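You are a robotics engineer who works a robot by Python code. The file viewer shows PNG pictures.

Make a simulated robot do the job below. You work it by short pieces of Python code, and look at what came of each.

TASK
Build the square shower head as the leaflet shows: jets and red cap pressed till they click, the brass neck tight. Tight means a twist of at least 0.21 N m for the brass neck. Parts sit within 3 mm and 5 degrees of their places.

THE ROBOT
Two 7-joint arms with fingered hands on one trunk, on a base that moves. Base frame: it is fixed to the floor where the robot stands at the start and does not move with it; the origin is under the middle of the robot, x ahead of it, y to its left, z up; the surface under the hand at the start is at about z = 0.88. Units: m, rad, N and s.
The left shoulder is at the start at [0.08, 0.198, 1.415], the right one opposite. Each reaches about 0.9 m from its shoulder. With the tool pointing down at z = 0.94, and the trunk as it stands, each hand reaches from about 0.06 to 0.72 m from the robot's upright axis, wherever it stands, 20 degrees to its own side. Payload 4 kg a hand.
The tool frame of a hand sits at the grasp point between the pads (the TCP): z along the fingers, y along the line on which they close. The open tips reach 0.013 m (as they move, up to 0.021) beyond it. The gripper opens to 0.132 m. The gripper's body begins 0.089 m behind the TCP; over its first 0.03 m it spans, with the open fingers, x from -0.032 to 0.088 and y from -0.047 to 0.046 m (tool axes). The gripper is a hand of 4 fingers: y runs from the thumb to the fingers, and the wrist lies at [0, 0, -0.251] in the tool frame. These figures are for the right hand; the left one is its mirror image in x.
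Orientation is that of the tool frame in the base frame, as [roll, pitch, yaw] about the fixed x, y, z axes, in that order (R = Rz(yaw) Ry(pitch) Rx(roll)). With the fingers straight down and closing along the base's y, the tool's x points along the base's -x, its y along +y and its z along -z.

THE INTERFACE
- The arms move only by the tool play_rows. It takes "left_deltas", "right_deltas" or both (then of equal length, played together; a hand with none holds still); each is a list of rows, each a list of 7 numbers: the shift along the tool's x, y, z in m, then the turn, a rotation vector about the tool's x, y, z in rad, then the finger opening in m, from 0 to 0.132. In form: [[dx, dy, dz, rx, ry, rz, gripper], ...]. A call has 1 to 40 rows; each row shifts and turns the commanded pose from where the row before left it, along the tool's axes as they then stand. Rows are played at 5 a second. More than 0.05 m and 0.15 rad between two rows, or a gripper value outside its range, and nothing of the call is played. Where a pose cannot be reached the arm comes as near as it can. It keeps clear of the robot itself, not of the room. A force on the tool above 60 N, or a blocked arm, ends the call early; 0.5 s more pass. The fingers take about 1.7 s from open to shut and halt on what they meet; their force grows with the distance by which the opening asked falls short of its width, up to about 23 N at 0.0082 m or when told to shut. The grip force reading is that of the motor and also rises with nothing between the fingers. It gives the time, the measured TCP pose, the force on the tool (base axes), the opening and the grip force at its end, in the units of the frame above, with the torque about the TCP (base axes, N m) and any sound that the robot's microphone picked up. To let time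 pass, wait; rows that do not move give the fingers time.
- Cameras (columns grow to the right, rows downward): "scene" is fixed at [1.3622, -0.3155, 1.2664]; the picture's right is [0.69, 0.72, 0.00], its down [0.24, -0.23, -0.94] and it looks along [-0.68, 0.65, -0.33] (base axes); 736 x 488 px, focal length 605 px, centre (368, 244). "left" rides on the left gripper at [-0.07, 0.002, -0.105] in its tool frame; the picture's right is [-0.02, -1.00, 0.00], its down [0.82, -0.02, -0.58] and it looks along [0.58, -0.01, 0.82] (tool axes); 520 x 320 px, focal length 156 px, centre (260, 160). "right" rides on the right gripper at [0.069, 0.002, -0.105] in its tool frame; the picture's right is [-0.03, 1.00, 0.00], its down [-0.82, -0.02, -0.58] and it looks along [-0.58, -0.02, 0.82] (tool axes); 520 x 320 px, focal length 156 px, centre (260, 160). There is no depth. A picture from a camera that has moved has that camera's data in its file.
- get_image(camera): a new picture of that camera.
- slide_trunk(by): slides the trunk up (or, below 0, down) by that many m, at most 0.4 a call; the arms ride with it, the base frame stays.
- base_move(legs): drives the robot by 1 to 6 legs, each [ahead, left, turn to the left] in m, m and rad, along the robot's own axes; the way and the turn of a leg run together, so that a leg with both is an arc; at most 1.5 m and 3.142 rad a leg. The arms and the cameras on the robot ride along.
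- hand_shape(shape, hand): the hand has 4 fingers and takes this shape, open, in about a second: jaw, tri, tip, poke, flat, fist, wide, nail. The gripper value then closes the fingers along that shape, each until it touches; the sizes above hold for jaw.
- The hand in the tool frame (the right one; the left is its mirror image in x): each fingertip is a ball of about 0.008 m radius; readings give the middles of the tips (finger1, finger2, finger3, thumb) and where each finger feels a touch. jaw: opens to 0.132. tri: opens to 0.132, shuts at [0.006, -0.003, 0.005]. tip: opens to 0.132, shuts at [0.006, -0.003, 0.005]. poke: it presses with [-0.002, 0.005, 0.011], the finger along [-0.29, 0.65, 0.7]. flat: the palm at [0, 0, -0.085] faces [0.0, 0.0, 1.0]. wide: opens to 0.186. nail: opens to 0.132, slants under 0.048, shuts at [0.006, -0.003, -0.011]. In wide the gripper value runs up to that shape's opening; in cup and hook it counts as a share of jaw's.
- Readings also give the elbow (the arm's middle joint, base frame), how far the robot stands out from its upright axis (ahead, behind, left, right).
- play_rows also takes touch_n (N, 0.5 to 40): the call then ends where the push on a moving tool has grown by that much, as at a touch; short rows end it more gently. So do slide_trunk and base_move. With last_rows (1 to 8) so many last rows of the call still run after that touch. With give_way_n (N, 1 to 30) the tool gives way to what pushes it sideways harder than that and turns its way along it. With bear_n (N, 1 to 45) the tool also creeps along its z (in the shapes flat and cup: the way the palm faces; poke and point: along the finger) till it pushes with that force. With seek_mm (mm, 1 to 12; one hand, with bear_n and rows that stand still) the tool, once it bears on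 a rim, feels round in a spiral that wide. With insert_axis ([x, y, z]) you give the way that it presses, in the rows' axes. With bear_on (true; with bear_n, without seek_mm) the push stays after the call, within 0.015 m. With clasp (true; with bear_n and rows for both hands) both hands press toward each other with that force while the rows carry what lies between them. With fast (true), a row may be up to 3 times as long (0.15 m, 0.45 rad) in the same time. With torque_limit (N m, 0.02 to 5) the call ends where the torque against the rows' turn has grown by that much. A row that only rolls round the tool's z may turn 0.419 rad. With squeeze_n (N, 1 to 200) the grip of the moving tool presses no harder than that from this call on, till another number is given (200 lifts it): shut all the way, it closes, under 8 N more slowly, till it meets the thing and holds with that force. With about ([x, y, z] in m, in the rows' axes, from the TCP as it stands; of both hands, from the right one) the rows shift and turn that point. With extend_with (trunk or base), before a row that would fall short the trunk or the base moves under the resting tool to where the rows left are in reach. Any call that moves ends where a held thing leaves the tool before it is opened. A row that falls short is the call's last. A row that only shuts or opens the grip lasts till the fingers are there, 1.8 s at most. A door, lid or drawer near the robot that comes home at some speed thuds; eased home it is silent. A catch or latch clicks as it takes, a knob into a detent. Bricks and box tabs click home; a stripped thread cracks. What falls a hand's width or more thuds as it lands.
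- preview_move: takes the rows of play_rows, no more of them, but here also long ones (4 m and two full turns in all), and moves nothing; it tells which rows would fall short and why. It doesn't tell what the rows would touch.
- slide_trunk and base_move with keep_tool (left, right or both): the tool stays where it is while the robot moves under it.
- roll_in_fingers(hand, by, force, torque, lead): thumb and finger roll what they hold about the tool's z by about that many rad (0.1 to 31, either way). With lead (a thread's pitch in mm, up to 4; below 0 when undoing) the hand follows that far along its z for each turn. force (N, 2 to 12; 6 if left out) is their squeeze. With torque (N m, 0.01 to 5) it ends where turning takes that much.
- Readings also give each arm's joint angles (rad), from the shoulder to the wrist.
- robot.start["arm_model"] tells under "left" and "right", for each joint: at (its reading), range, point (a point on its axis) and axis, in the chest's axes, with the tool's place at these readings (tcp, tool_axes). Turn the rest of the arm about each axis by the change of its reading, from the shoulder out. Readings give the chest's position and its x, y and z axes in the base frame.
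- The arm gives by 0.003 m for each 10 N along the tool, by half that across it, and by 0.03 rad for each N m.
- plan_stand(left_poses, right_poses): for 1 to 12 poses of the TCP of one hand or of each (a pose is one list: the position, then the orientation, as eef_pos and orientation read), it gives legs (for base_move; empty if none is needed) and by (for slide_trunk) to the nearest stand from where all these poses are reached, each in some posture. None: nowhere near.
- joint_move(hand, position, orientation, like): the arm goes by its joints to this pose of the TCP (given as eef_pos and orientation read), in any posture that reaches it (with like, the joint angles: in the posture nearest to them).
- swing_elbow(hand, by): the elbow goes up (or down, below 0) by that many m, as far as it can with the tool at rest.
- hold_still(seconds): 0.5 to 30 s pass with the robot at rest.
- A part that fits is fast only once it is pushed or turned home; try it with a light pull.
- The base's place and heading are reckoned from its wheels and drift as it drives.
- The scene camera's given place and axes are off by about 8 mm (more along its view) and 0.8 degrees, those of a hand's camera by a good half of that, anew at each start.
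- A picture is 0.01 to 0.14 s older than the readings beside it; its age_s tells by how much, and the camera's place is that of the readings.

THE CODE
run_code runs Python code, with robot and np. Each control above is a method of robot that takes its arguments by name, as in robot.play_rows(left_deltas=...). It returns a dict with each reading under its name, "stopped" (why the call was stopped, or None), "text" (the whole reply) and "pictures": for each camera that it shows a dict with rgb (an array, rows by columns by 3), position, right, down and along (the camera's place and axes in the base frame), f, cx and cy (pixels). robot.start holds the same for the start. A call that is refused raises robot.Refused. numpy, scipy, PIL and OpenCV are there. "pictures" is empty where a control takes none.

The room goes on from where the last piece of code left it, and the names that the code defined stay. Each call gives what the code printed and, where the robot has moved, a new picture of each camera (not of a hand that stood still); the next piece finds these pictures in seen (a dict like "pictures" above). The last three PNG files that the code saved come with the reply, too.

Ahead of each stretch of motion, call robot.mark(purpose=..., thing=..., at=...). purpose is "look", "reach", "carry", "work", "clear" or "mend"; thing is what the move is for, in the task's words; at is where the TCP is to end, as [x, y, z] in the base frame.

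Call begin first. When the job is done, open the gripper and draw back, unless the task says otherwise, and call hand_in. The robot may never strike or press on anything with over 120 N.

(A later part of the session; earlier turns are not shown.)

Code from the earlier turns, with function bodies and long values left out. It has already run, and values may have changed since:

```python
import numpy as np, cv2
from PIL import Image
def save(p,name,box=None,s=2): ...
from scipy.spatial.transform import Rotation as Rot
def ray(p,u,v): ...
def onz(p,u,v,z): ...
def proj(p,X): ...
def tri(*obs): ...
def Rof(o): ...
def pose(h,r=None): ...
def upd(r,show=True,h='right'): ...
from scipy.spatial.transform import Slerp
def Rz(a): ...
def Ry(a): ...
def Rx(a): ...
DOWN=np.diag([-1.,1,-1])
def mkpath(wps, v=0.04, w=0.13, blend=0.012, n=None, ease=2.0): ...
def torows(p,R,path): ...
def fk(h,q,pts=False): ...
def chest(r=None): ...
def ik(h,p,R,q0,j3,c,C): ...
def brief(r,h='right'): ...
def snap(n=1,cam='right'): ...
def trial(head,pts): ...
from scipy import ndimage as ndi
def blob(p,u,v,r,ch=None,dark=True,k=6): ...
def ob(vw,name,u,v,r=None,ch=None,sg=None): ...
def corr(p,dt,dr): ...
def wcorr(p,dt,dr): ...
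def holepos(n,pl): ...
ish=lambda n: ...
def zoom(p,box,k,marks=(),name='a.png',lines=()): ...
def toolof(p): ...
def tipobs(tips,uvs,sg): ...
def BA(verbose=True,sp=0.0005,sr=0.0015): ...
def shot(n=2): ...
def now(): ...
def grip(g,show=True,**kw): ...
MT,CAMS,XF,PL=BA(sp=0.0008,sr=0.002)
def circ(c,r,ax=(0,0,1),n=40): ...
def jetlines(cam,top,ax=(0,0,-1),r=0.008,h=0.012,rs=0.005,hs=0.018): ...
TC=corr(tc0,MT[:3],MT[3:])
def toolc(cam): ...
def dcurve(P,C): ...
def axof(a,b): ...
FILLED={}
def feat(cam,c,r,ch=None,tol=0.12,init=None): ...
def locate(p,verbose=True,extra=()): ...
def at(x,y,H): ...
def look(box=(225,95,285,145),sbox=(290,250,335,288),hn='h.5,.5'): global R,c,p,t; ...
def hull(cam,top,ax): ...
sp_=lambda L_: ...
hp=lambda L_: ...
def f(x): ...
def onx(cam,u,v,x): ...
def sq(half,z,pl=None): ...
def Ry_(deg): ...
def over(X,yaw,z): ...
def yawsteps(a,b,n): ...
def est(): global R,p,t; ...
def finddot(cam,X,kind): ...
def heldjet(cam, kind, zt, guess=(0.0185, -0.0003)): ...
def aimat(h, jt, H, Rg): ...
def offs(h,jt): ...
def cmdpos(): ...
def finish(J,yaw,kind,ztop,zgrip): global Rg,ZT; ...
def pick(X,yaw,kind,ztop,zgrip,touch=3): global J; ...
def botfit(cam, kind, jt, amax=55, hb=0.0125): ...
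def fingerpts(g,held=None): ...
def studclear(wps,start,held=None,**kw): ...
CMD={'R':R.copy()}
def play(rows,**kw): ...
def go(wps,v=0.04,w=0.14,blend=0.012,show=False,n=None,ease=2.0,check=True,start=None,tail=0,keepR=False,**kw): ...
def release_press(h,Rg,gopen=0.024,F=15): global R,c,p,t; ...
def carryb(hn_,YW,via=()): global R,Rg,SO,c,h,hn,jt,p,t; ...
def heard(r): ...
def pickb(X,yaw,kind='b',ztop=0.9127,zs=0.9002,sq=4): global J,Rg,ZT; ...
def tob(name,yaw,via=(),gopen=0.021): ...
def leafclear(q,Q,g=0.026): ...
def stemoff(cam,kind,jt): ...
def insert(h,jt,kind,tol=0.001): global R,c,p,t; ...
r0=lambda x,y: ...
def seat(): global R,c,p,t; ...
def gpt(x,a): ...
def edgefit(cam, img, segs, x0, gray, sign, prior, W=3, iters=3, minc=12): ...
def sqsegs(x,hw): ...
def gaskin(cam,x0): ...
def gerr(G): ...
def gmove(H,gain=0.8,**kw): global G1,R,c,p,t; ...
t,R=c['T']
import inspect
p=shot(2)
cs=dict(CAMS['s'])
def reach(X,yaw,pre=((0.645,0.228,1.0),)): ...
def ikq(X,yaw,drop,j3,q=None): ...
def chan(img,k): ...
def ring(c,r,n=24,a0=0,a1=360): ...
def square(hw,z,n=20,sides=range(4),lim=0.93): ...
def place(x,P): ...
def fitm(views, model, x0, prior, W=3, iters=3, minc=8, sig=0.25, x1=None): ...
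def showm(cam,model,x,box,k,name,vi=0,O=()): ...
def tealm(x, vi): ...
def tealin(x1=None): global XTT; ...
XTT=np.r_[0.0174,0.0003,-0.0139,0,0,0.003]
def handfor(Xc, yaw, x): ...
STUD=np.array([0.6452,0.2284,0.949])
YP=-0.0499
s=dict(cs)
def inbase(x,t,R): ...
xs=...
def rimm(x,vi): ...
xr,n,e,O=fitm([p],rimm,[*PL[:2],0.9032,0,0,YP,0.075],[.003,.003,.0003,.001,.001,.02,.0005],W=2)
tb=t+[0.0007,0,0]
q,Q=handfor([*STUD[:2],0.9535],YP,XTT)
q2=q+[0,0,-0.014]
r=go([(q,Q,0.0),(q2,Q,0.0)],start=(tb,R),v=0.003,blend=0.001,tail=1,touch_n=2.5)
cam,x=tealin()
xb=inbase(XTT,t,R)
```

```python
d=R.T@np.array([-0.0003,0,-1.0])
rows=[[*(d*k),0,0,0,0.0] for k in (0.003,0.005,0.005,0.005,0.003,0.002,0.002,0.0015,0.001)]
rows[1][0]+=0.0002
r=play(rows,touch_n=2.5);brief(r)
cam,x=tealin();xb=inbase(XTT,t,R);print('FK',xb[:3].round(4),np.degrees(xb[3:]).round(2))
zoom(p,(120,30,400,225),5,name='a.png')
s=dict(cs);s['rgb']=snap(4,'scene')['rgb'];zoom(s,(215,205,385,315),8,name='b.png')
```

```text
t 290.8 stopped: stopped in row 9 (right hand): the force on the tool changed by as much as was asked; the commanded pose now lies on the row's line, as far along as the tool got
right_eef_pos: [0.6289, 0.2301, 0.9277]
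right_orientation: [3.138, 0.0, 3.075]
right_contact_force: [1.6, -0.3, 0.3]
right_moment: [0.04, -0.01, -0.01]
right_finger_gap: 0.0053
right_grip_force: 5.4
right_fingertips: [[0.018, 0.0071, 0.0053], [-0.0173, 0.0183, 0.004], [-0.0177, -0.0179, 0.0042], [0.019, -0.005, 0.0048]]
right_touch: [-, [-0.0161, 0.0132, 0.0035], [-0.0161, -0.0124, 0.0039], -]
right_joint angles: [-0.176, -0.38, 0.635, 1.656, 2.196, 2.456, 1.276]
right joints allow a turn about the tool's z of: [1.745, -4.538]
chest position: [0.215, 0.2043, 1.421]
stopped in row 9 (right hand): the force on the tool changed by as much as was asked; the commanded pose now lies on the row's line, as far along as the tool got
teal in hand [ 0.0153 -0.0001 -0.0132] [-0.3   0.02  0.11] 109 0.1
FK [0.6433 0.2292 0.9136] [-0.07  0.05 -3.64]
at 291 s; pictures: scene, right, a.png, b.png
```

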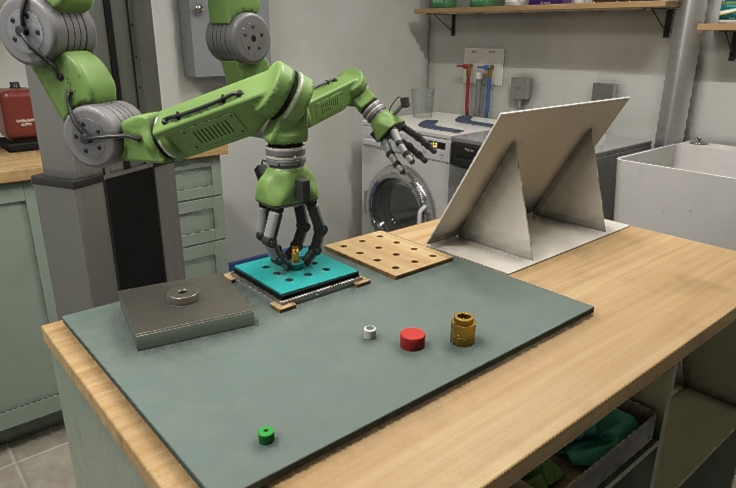

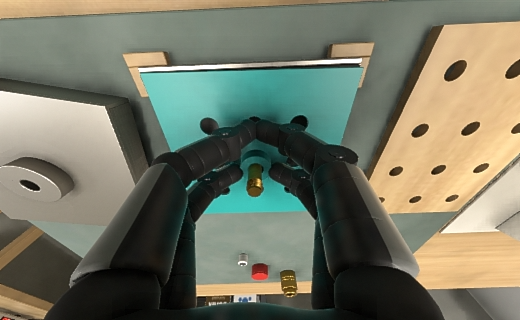

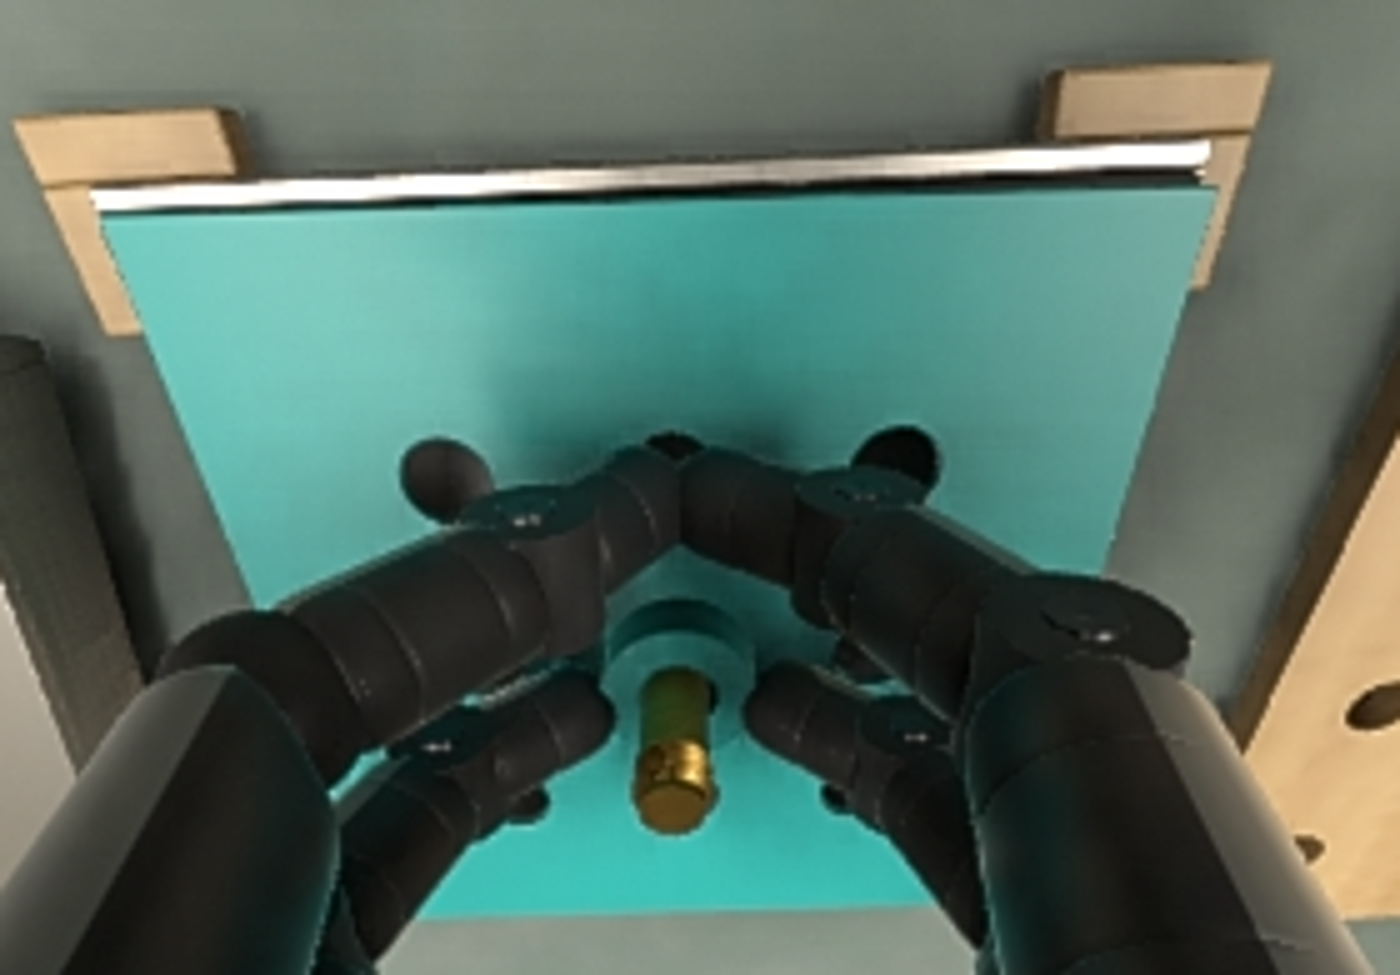

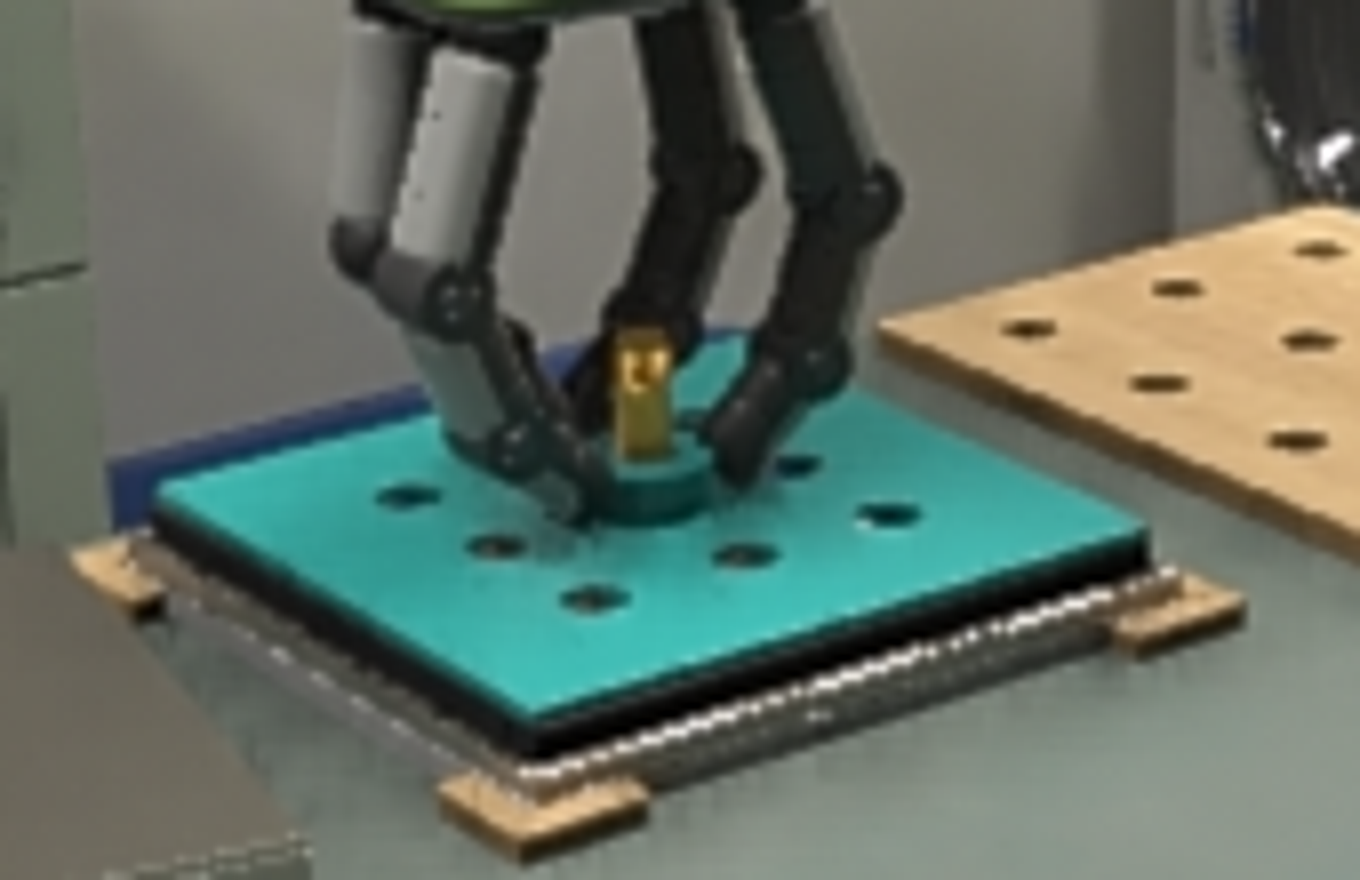

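```python
def rel():
    xr,n,e,O=fitm([p],rimm,[*PL[:2],0.9032,0,0,YP,0.0761],[.003,.003,.0005,.001,.001,.02,.0002],W=3);print('rim seen',xr[:3].round(4),np.degrees(xr[5]).round(2),xr[6].round(4),n,e)
    def studm(x,vi): return [(*ring([0,0,0],x[6],24,-100,100),'brass',-1)]
    xs,n,e,O=fitm([p],studm,[*STUD,0,0,0,0.005],[.003,.003,.0003,1e-4,1e-4,1e-4,.0003],W=3);print('stud seen',xs[[0,1,2,6]].round(4),n,e)
    return xr,xs,studm
xr,xs,studm=rel()
showm(p,studm,xs,(235,150,275,205),20,'a.png')
xs_,n,e,O=fitm([s],tealm,np.r_[xb,0.0708,0.0341,0.00675,0.0112,0.0064],[.003,.003,.0007,.003,.003,.02,1e-4,1e-4,2e-4,2e-4,2e-4],W=2);print('scene',xs_[:3].round(4),np.degrees(xs_[3:6]).round(2),n,e)
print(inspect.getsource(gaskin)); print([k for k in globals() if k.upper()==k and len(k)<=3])
```

```text
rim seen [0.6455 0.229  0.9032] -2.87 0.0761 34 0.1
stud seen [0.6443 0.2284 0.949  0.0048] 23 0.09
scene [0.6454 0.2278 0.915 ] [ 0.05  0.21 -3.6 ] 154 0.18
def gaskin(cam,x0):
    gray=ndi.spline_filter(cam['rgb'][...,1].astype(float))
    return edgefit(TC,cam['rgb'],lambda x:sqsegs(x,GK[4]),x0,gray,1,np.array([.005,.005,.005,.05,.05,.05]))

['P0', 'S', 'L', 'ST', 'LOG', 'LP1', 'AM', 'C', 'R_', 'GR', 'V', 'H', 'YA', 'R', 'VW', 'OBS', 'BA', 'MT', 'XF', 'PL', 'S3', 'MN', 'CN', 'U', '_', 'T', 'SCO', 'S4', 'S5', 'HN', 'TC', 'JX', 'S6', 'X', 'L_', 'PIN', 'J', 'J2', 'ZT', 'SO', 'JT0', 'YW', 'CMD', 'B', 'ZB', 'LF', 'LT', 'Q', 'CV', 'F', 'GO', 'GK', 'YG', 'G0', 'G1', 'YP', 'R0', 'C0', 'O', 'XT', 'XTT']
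at 291 s; pictures: a.png
```

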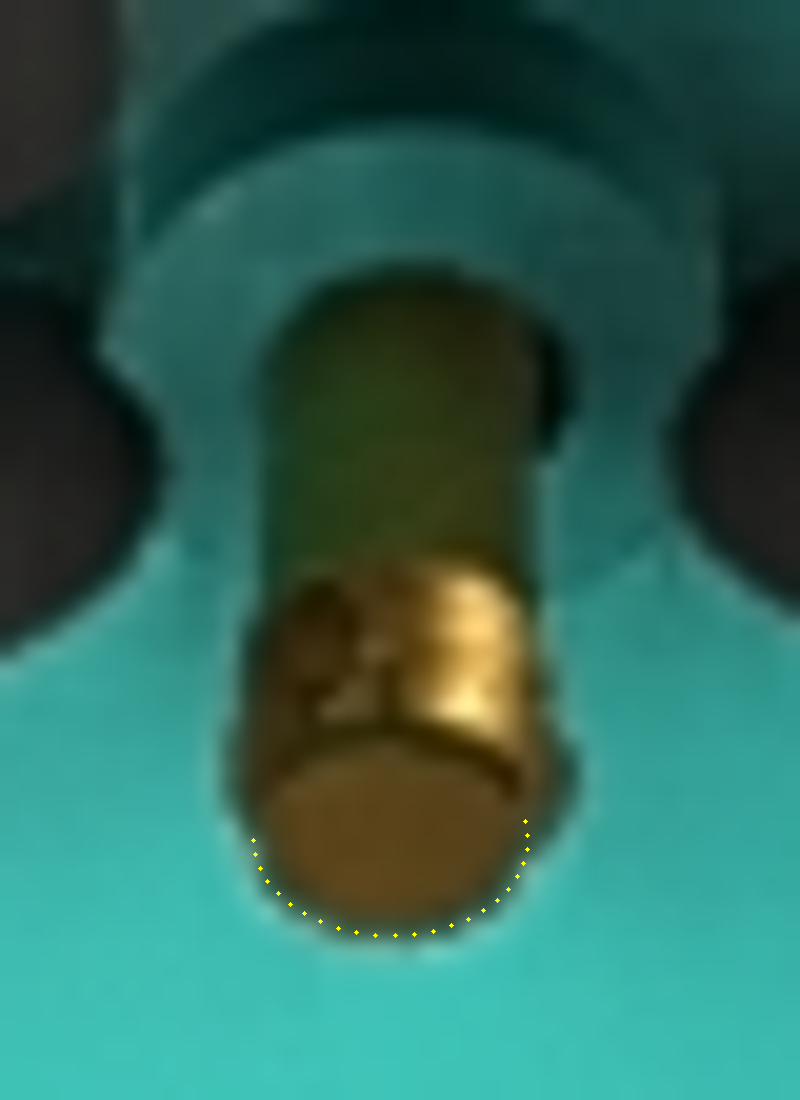

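```python
rows=[[-0.0004,-0.0003,-0.0004,0,0,-0.007,0],[-0.0004,-0.0004,0,0,0,-0.007,0],[0,0,0,0,0,0,0]]
r=play(rows,about=[-0.0153,0,0]);brief(r)
cam,x=tealin();xb=inbase(XTT,t,R);print('FK',xb[:3].round(4),np.degrees(xb[3:]).round(2));xr,xs,_=rel()
```

```text
t 291.5 stopped: None
right_eef_pos: [0.6296, 0.2289, 0.9275]
right_orientation: [3.14, -0.001, 3.084]
right_contact_force: [-1.9, 1.6, 1.2]
right_moment: [0.05, -0.01, -0.01]
right_finger_gap: 0.0053
right_grip_force: 6.0
right_fingertips: [[0.018, 0.0071, 0.0053], [-0.0173, 0.0183, 0.004], [-0.0177, -0.0179, 0.0042], [0.019, -0.005, 0.0048]]
right_touch: [-, [-0.0152, 0.0126, 0.0048], [-0.0162, -0.0115, 0.0043], -]
right_joint angles: [-0.175, -0.38, 0.639, 1.653, 2.194, 2.457, 1.264]
right joints allow a turn about the tool's z of: [1.92, -4.538]
chest position: [0.2146, 0.2044, 1.4211]
teal in hand [ 0.015   0.     -0.0133] [-0.29 -0.05 -0.28] 111 0.1
FK [0.6445 0.2282 0.9136] [-0.18 -0.02 -3.52]
rim seen [0.6467 0.2262 0.9032] -2.85 0.0761 31 0.18
stud seen [0.6457 0.228  0.949  0.0048] 24 0.09
at 292 s; pictures: scene
```

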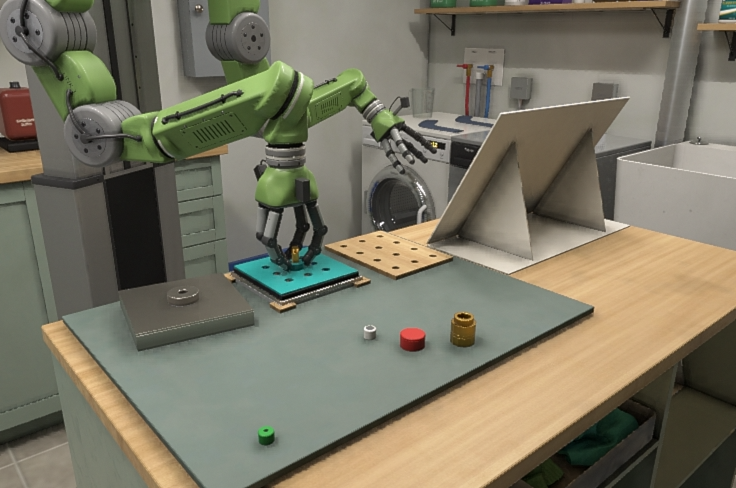

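```python
rows=[[0,0,-0.002,0,0,-0.003,0],[-0.0003,0,0,0,0,-0.005,0],[0,0,0,0,0,0,0],[0,0,0.0012,0,0,0,0],[0,0,0,0,0,0,0]]
r=play(rows,about=[-0.015,0,0]);brief(r)
cam,x=tealin();xb=inbase(XTT,t,R);print('FK',xb[:3].round(4),np.degrees(xb[3:]).round(2));xr,xs,_=rel()
zoom(p,(120,30,400,225),5,name='a.png')
```

```text
t 292.9 stopped: None
right_eef_pos: [0.6312, 0.2279, 0.9281]
right_orientation: [3.139, 0.0, 3.094]
right_contact_force: [0.1, 0.1, -1.7]
right_moment: [0.02, 0.02, 0.02]
right_finger_gap: 0.0053
right_grip_force: 6.4
right_fingertips: [[0.018, 0.0071, 0.0053], [-0.0173, 0.0183, 0.004], [-0.0177, -0.0179, 0.0042], [0.019, -0.005, 0.0048]]
right_touch: [-, [-0.0166, 0.0128, 0.004], [-0.0172, -0.0123, 0.0048], -]
right_joint angles: [-0.169, -0.382, 0.644, 1.649, 2.189, 2.463, 1.246]
right joints allow a turn about the tool's z of: [1.92, -4.538]
chest position: [0.215, 0.2044, 1.421]
teal in hand [ 0.015  -0.0001 -0.0137] [-0.5  -0.08 -0.27] 117 0.11
FK [0.6459 0.2277 0.914 ] [-0.34 -0.01 -3.04]
rim seen [0.6468 0.2285 0.9032] -2.93 0.0761 31 0.1
stud seen [0.6454 0.2285 0.949  0.0049] 24 0.09
at 293 s; pictures: scene, a.png
```

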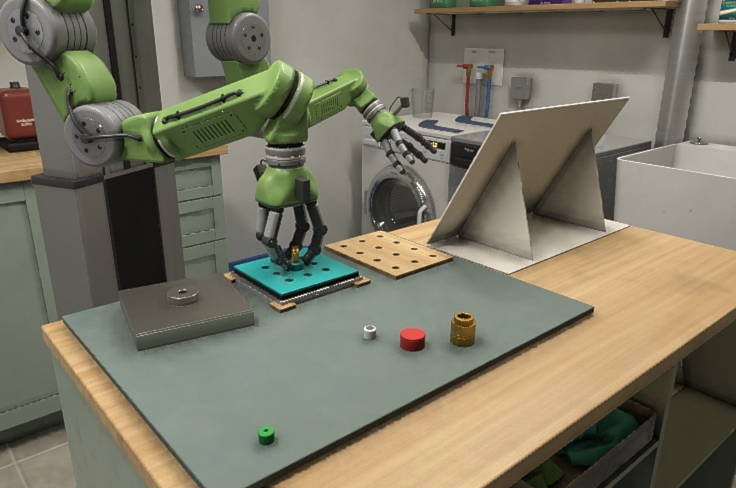

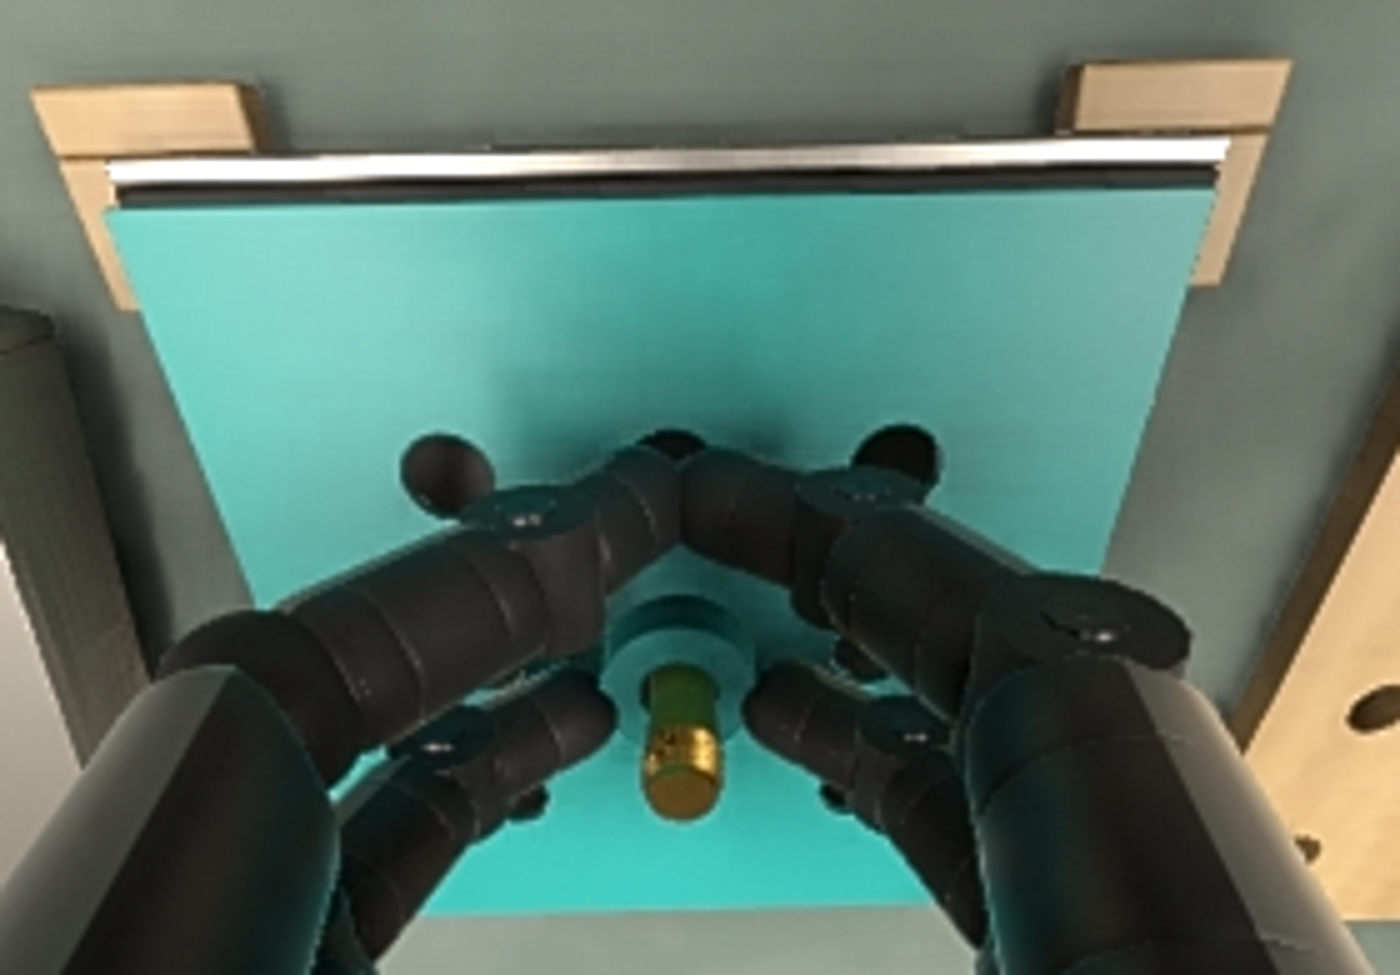

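```python
robot.mark(purpose='clear',thing='teal plate',at=[0.631,0.228,0.968])
r=play([[0,0,0.0004,0,0,0,0.04]]+[[0,0,0,0,0,0,0.048]]*3);print(r['stopped'],r['right_finger_gap'])
cam,x=tealin();xb=inbase(XTT,t,R);print('FK',xb[:3].round(4),np.degrees(xb[3:]).round(2));xr,xs,_=rel()
TEAL=xb.copy();CAMS['w4']=p
robot.mark(purpose='reach',thing='steel cover',at=[0.6389,0.0406,0.931])
CMD['R']=Slerp([0,1],Rot.from_matrix([CMD['R'],R])) (0.3).as_matrix()
Rg=Ry_(-14.3)
wps=[(t+[0,0,0.046],R,0.048),((0.635,0.16,0.976),Ry_(-7),0.05),((0.6389,0.0406,0.955),Rg,0.05)]
print(studclear(wps,(t,R),v=0.028,blend=0.008))
r=go(wps,start=(t,R),v=0.028,blend=0.008,tail=1);brief(r)
CAMS['w5']=est();print(t)
Image.fromarray(p['rgb']).resize((1560,960),Image.BICUBIC).save('a.png')
```

```text
None 0.0483
teal in hand [ 0.015  -0.0001 -0.014 ] [-0.19 -0.04 -0.36] 143 0.11
FK [0.6459 0.2277 0.9138] [-0.02  0.   -3.09]
rim seen [0.6459 0.2282 0.9029] -2.83 0.076 3 0.04
stud seen [0.6459 0.2286 0.949  0.0049] 24 0.09
0.0111
t 297.4 stopped: None
right_eef_pos: [0.6389, 0.0387, 0.9569]
right_orientation: [3.14, -0.003, 2.892]
right_contact_force: [0.5, 0.3, -0.5]
right_moment: [-0.01, 0.0, 0.0]
right_finger_gap: 0.0505
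right_grip_force: 0.2
right_fingertips: [[0.018, 0.033, 0.0054], [-0.0177, 0.0317, 0.0047], [-0.0176, -0.0323, 0.0059], [0.019, -0.0334, 0.005]]
right_joint angles: [0.471, -0.614, 0.838, 1.721, 2.135, 2.534, 0.752]
right joints allow a turn about the tool's z of: [2.443, -0.873]
chest position: [0.2149, 0.2031, 1.4227]
[0.6385 0.0387 0.9564]
at 297 s; pictures: scene, right, a.png
```

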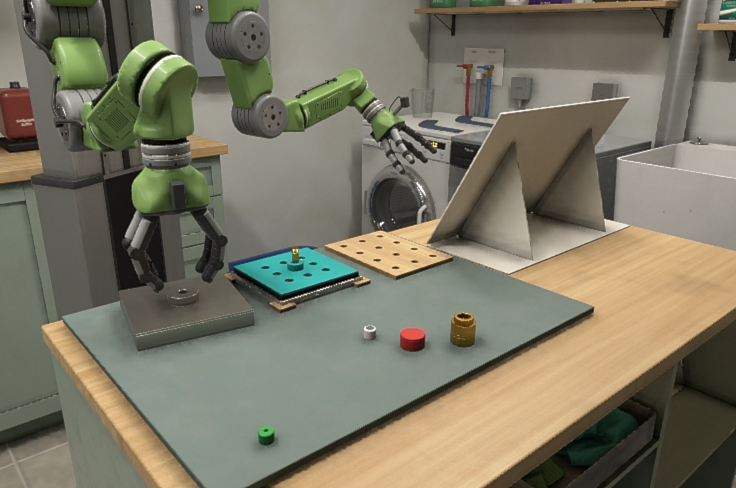

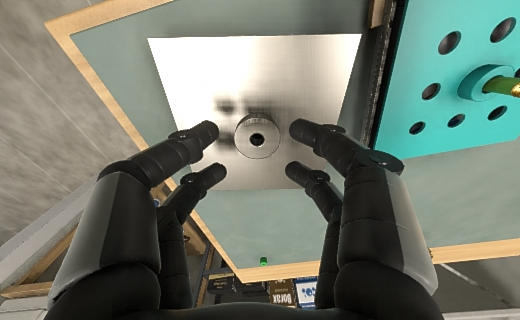

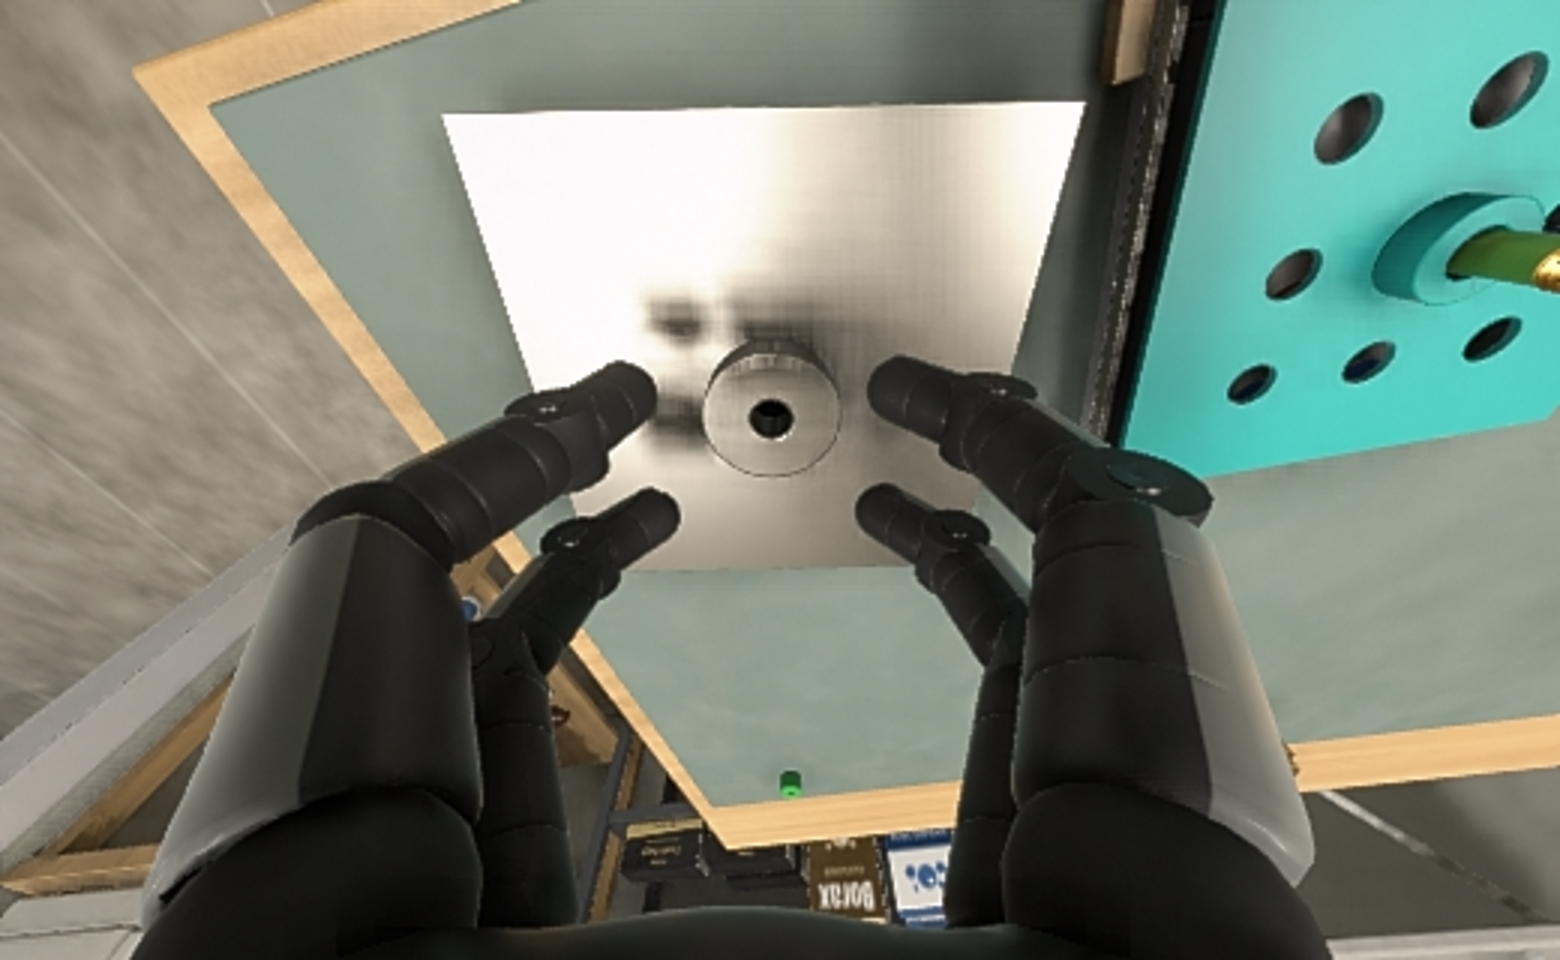

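```python
_chan=chan
def chan(img,k):
    if k=='warm':
        a=img.astype(float);return ndi.gaussian_filter((a[...,0]-a[...,1])*4+0*a[...,2],0.6)
    return _chan(img,k)
def covm(x,vi):
    hw,bh,br,hr=x[6:10]
    return [(*square(hw,0,24,[1,2,3]),'lum',-1),(*square(hw,0,24,[0],0.6),'warm',-1),(*ring([0,0,bh],hr,24),'lum',1),(*ring([0,0,0],br,12,130,230),'lum',1)]
x0=[0.6392,0.0408,0.9165,0,0,np.radians(-14.3),0.075,0.012,0.02,0.0063]
pri=[.003,.003,.001,.002,.002,.02,.001,.002,.001,.001]
x,n,e,O=fitm([p],covm,x0,pri);print(x.round(4),np.degrees(x[5]).round(2),n,e)
XC=x
def covshow(x,vi): return covm(x,vi)+[ring([0,0,x[7]],x[8],40)]
showm(p,covshow,x,(135,20,375,200),6,'a.png')
s=dict(cs);s['rgb']=snap(4,'scene')['rgb']
def covs(x,vi): return [square(x[6],0,24),ring([0,0,x[7]],x[8],30),ring([0,0,0],x[8],15,-120,60),ring([0,0,x[7]],x[9],12),square(x[6],0.8933-x[2],24,[0,3])]
showm(s,covs,x,(110,265,270,360),9,'b.png')
zoom(p,(225,105,290,170),16,name='c.png')
```

```text
[ 0.6401  0.0398  0.9168  0.0016  0.001  -0.2538  0.0752  0.0114  0.0209  0.0065] -14.54 108 0.1
at 297 s; pictures: a.png, b.png, c.png
```

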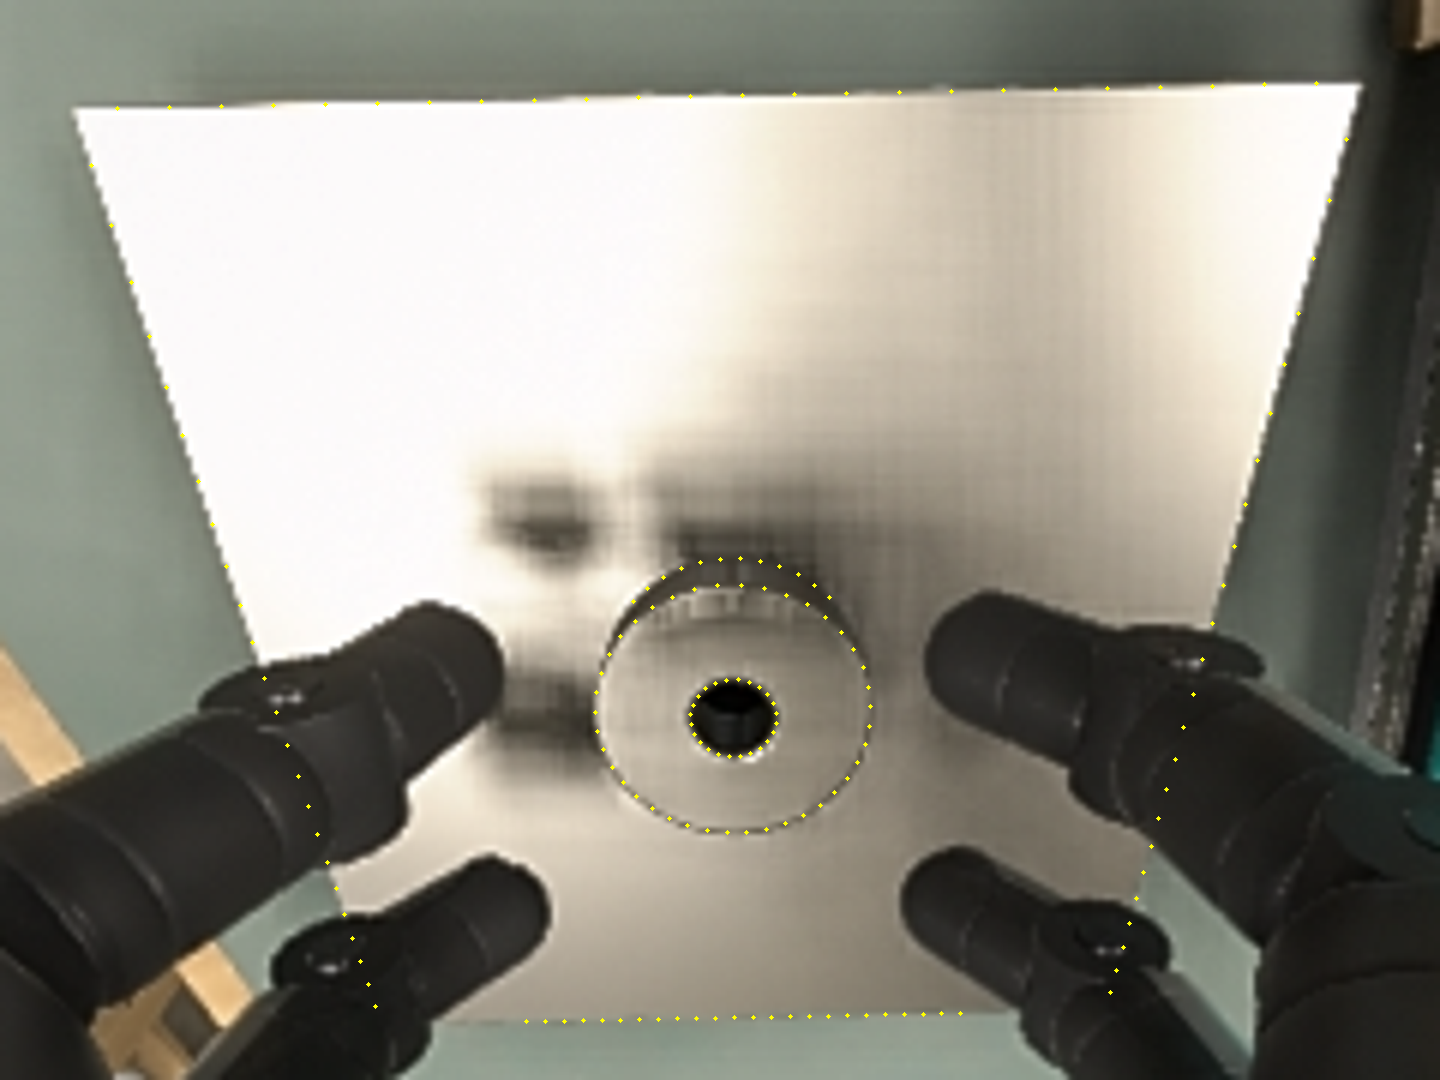

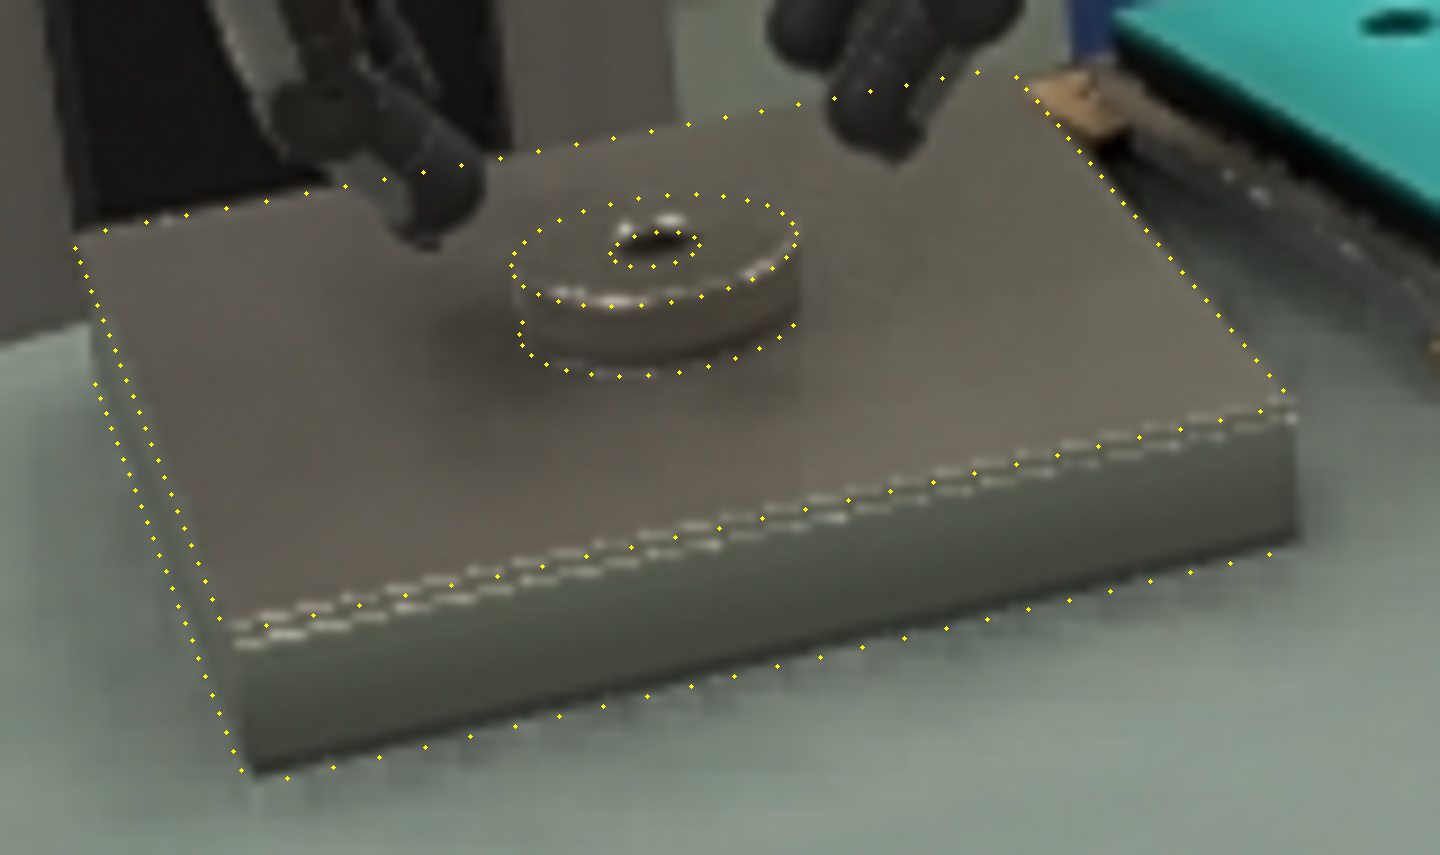

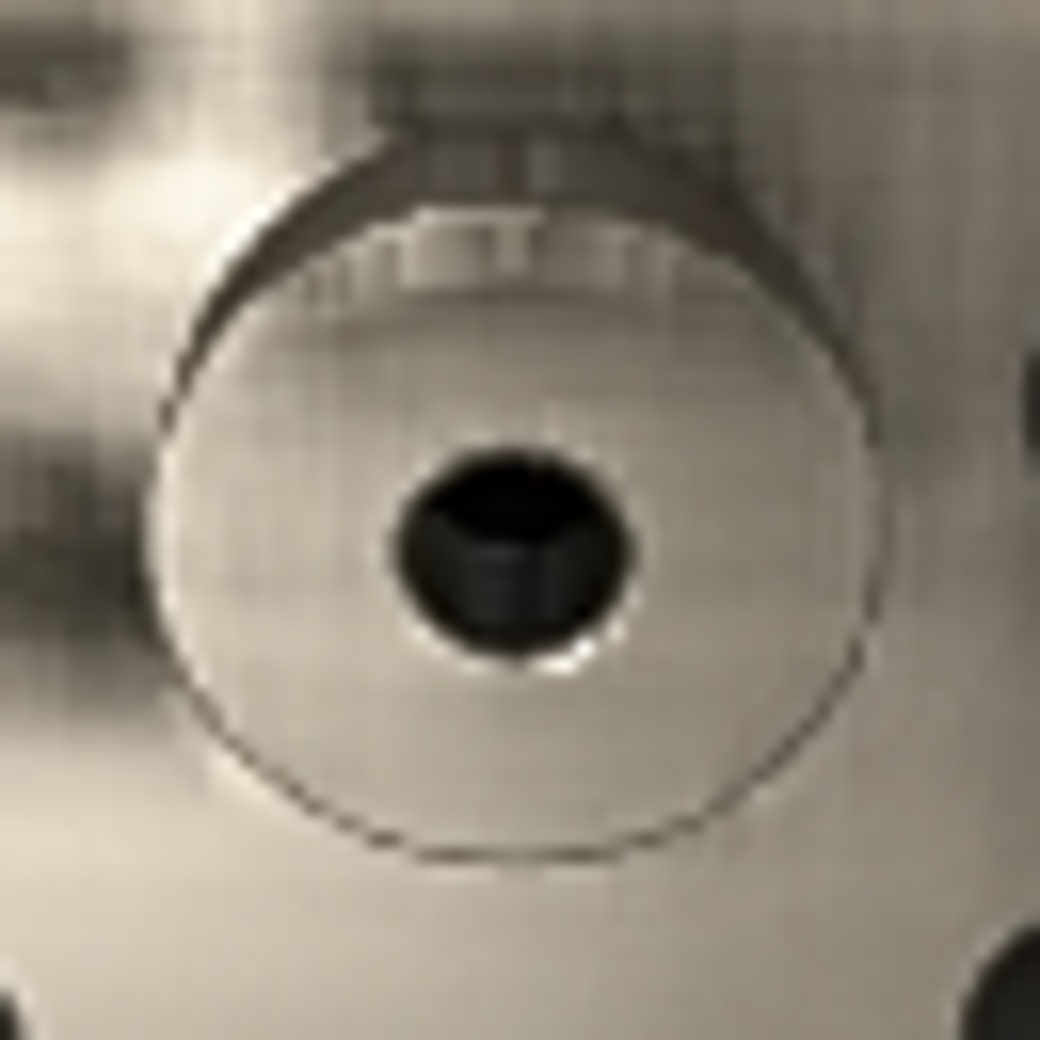

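```python
CMD['R']=Slerp([0,1],Rot.from_matrix([CMD['R'],R])) (0.3).as_matrix()
Rg=Ry_(-14.5)
r=go([((0.6401,0.0398,0.9312),Rg,0.044)],start=(t,R),v=0.008,tail=2);brief(r)
HC=dict(position=DOWN@TC['position'],right=DOWN@TC['right'],down=DOWN@TC['down'],along=DOWN@TC['along'])
def covin():
    global XCC
    est();cam=dict(p);cam.update(HC)
    x,n,e,O=fitm([cam],covm,np.r_[XCC[:6],XC[6:]],[.003,.003,.002,.05,.05,.05,1e-4,3e-4,5e-4,2e-4],W=4,iters=4)
    XCC=x;print('cover in hand',x[:3].round(4),np.degrees(x[3:6]).round(2),x[6:].round(4),n,e);return cam,x
XCC=np.r_[0,0,-0.0144,0,0,0]
cam,x=covin();print(t);showm(cam,covshow,x,(100,10,410,220),5,'a.png')
```

```text
t 299.1 stopped: None
right_eef_pos: [0.6401, 0.0423, 0.9299]
right_orientation: [3.14, -0.003, 2.892]
right_contact_force: [-0.3, -0.9, -0.4]
right_mean force: [0.09, 0.03, 0.28]
right_moment: [-0.01, 0.02, -0.01]
right_finger_gap: 0.0448
right_grip_force: 0.0
right_fingertips: [[0.0177, 0.0317, 0.0051], [-0.0183, 0.0316, 0.0054], [-0.018, -0.0297, 0.005], [0.019, -0.0305, 0.0046]]
right_joint angles: [0.456, -0.564, 0.724, 1.73, 2.218, 2.423, 0.85]
right joints allow a turn about the tool's z of: [2.269, -1.571]
chest position: [0.2149, 0.2031, 1.4227]
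cover in hand [ 0.0011 -0.0022 -0.0143] [-0.01  0.03 -0.19] [0.0752 0.0117 0.021  0.0065] 99 0.1
[0.6395 0.0422 0.9294]
at 299 s; pictures: scene, right, a.png
```

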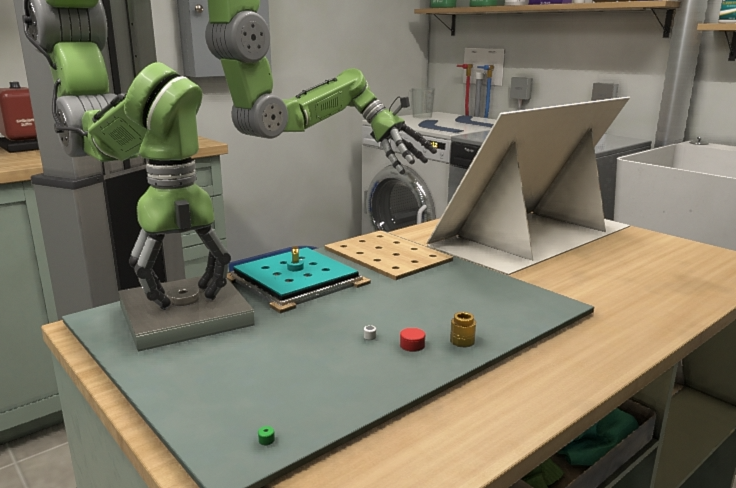

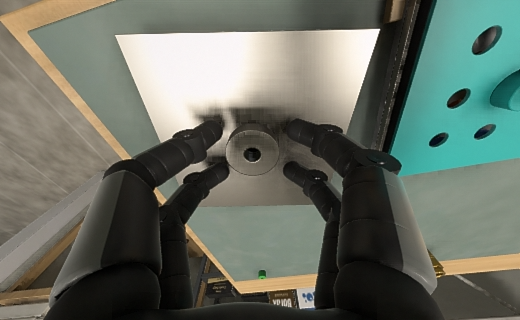

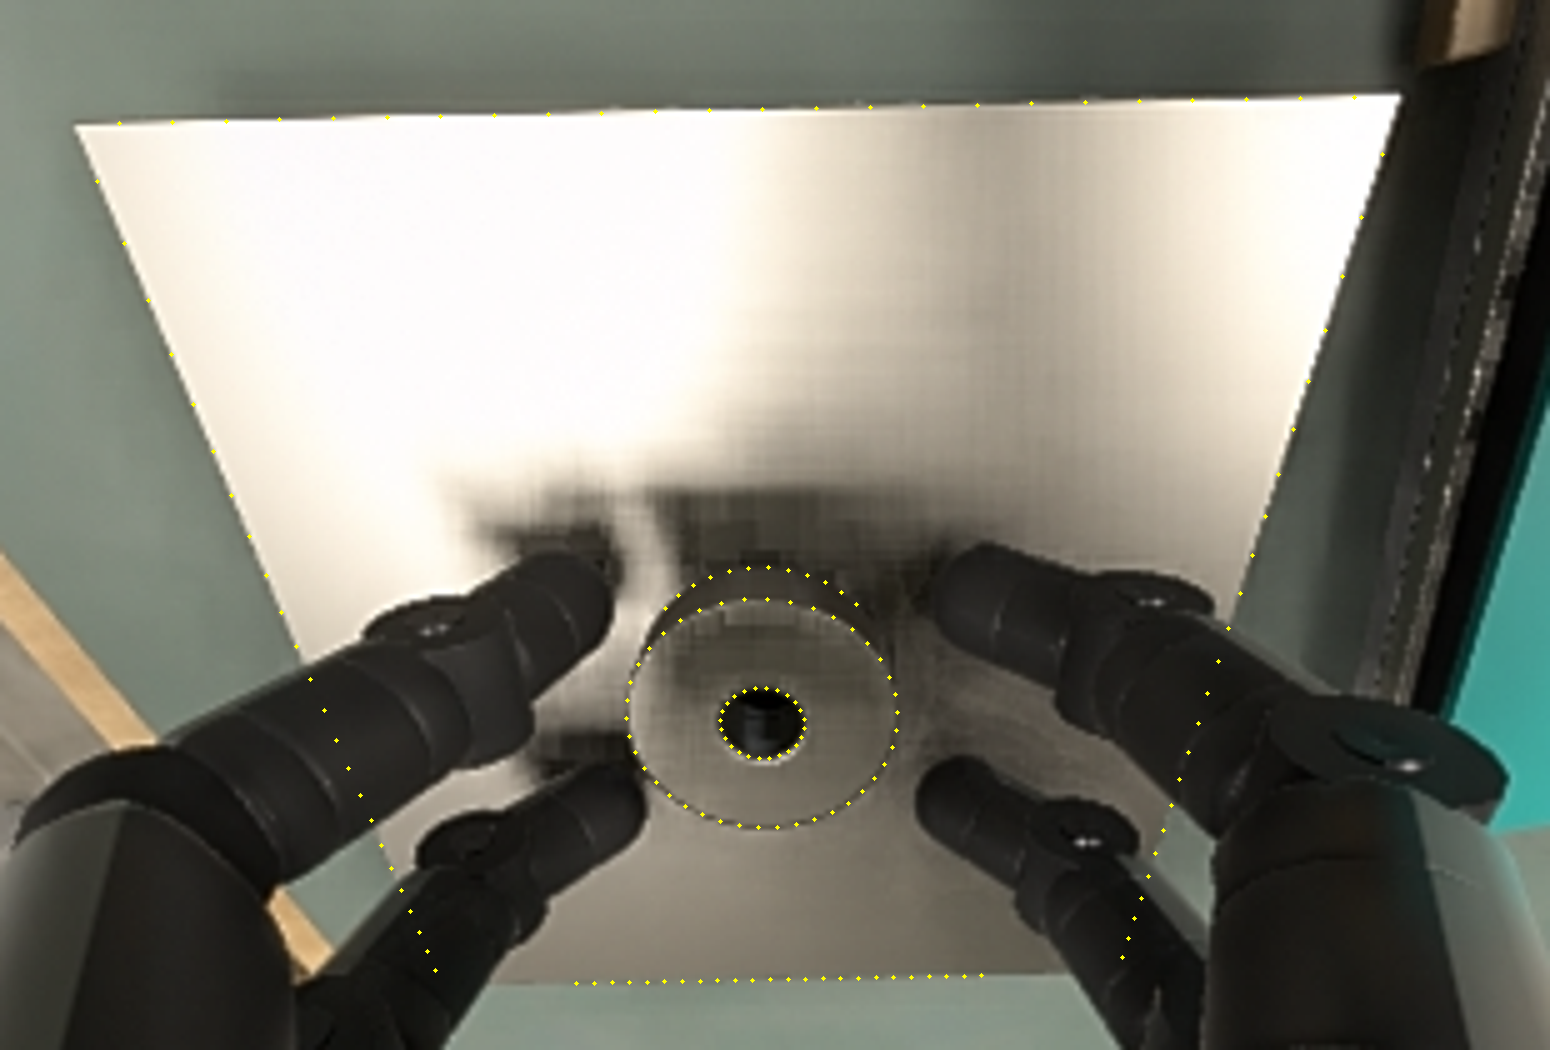

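```python
rows=[[-0.001,-0.0016,0.0009,0,0,0,0.04],[0,0,0,0,0,0,0.034],[0,0,0,0,0,0,0.0]]+[[0,0,0,0,0,0,0.0]]*3
r=play(rows,squeeze_n=12);brief(r)
cam,x=covin();print(t);showm(cam,covshow,x,(200,100,320,200),10,'a.png')
```

```text
t 300.6 stopped: None
right_eef_pos: [0.6411, 0.0406, 0.931]
right_orientation: [3.14, -0.003, 2.892]
right_contact_force: [1.3, -0.4, 1.3]
right_mean force: [1.26, -0.35, 1.23]
right_moment: [0.02, 0.01, 0.02]
right_finger_gap: 0.0284
right_grip_force: 11.9
right_fingertips: [[0.0179, 0.0197, 0.0036], [-0.0181, 0.0157, 0.0037], [-0.0187, -0.0156, 0.0028], [0.019, -0.0204, 0.0044]]
right_touch: [[0.0164, 0.0132, 0.0035], [-0.013, 0.0144, 0.0034], [-0.0129, -0.0144, 0.0025], [0.0165, -0.0154, 0.0043]]
right_joint angles: [0.464, -0.562, 0.723, 1.726, 2.22, 2.419, 0.845]
right joints allow a turn about the tool's z of: [2.269, -1.571]
chest position: [0.215, 0.203, 1.4227]
cover in hand [-0.0011 -0.0006 -0.0135] [ 0.02 -0.01 -0.12] [0.0752 0.0116 0.0218 0.0065] 104 0.1
[0.6406 0.0412 0.9303]
at 301 s; pictures: scene, right, a.png
```

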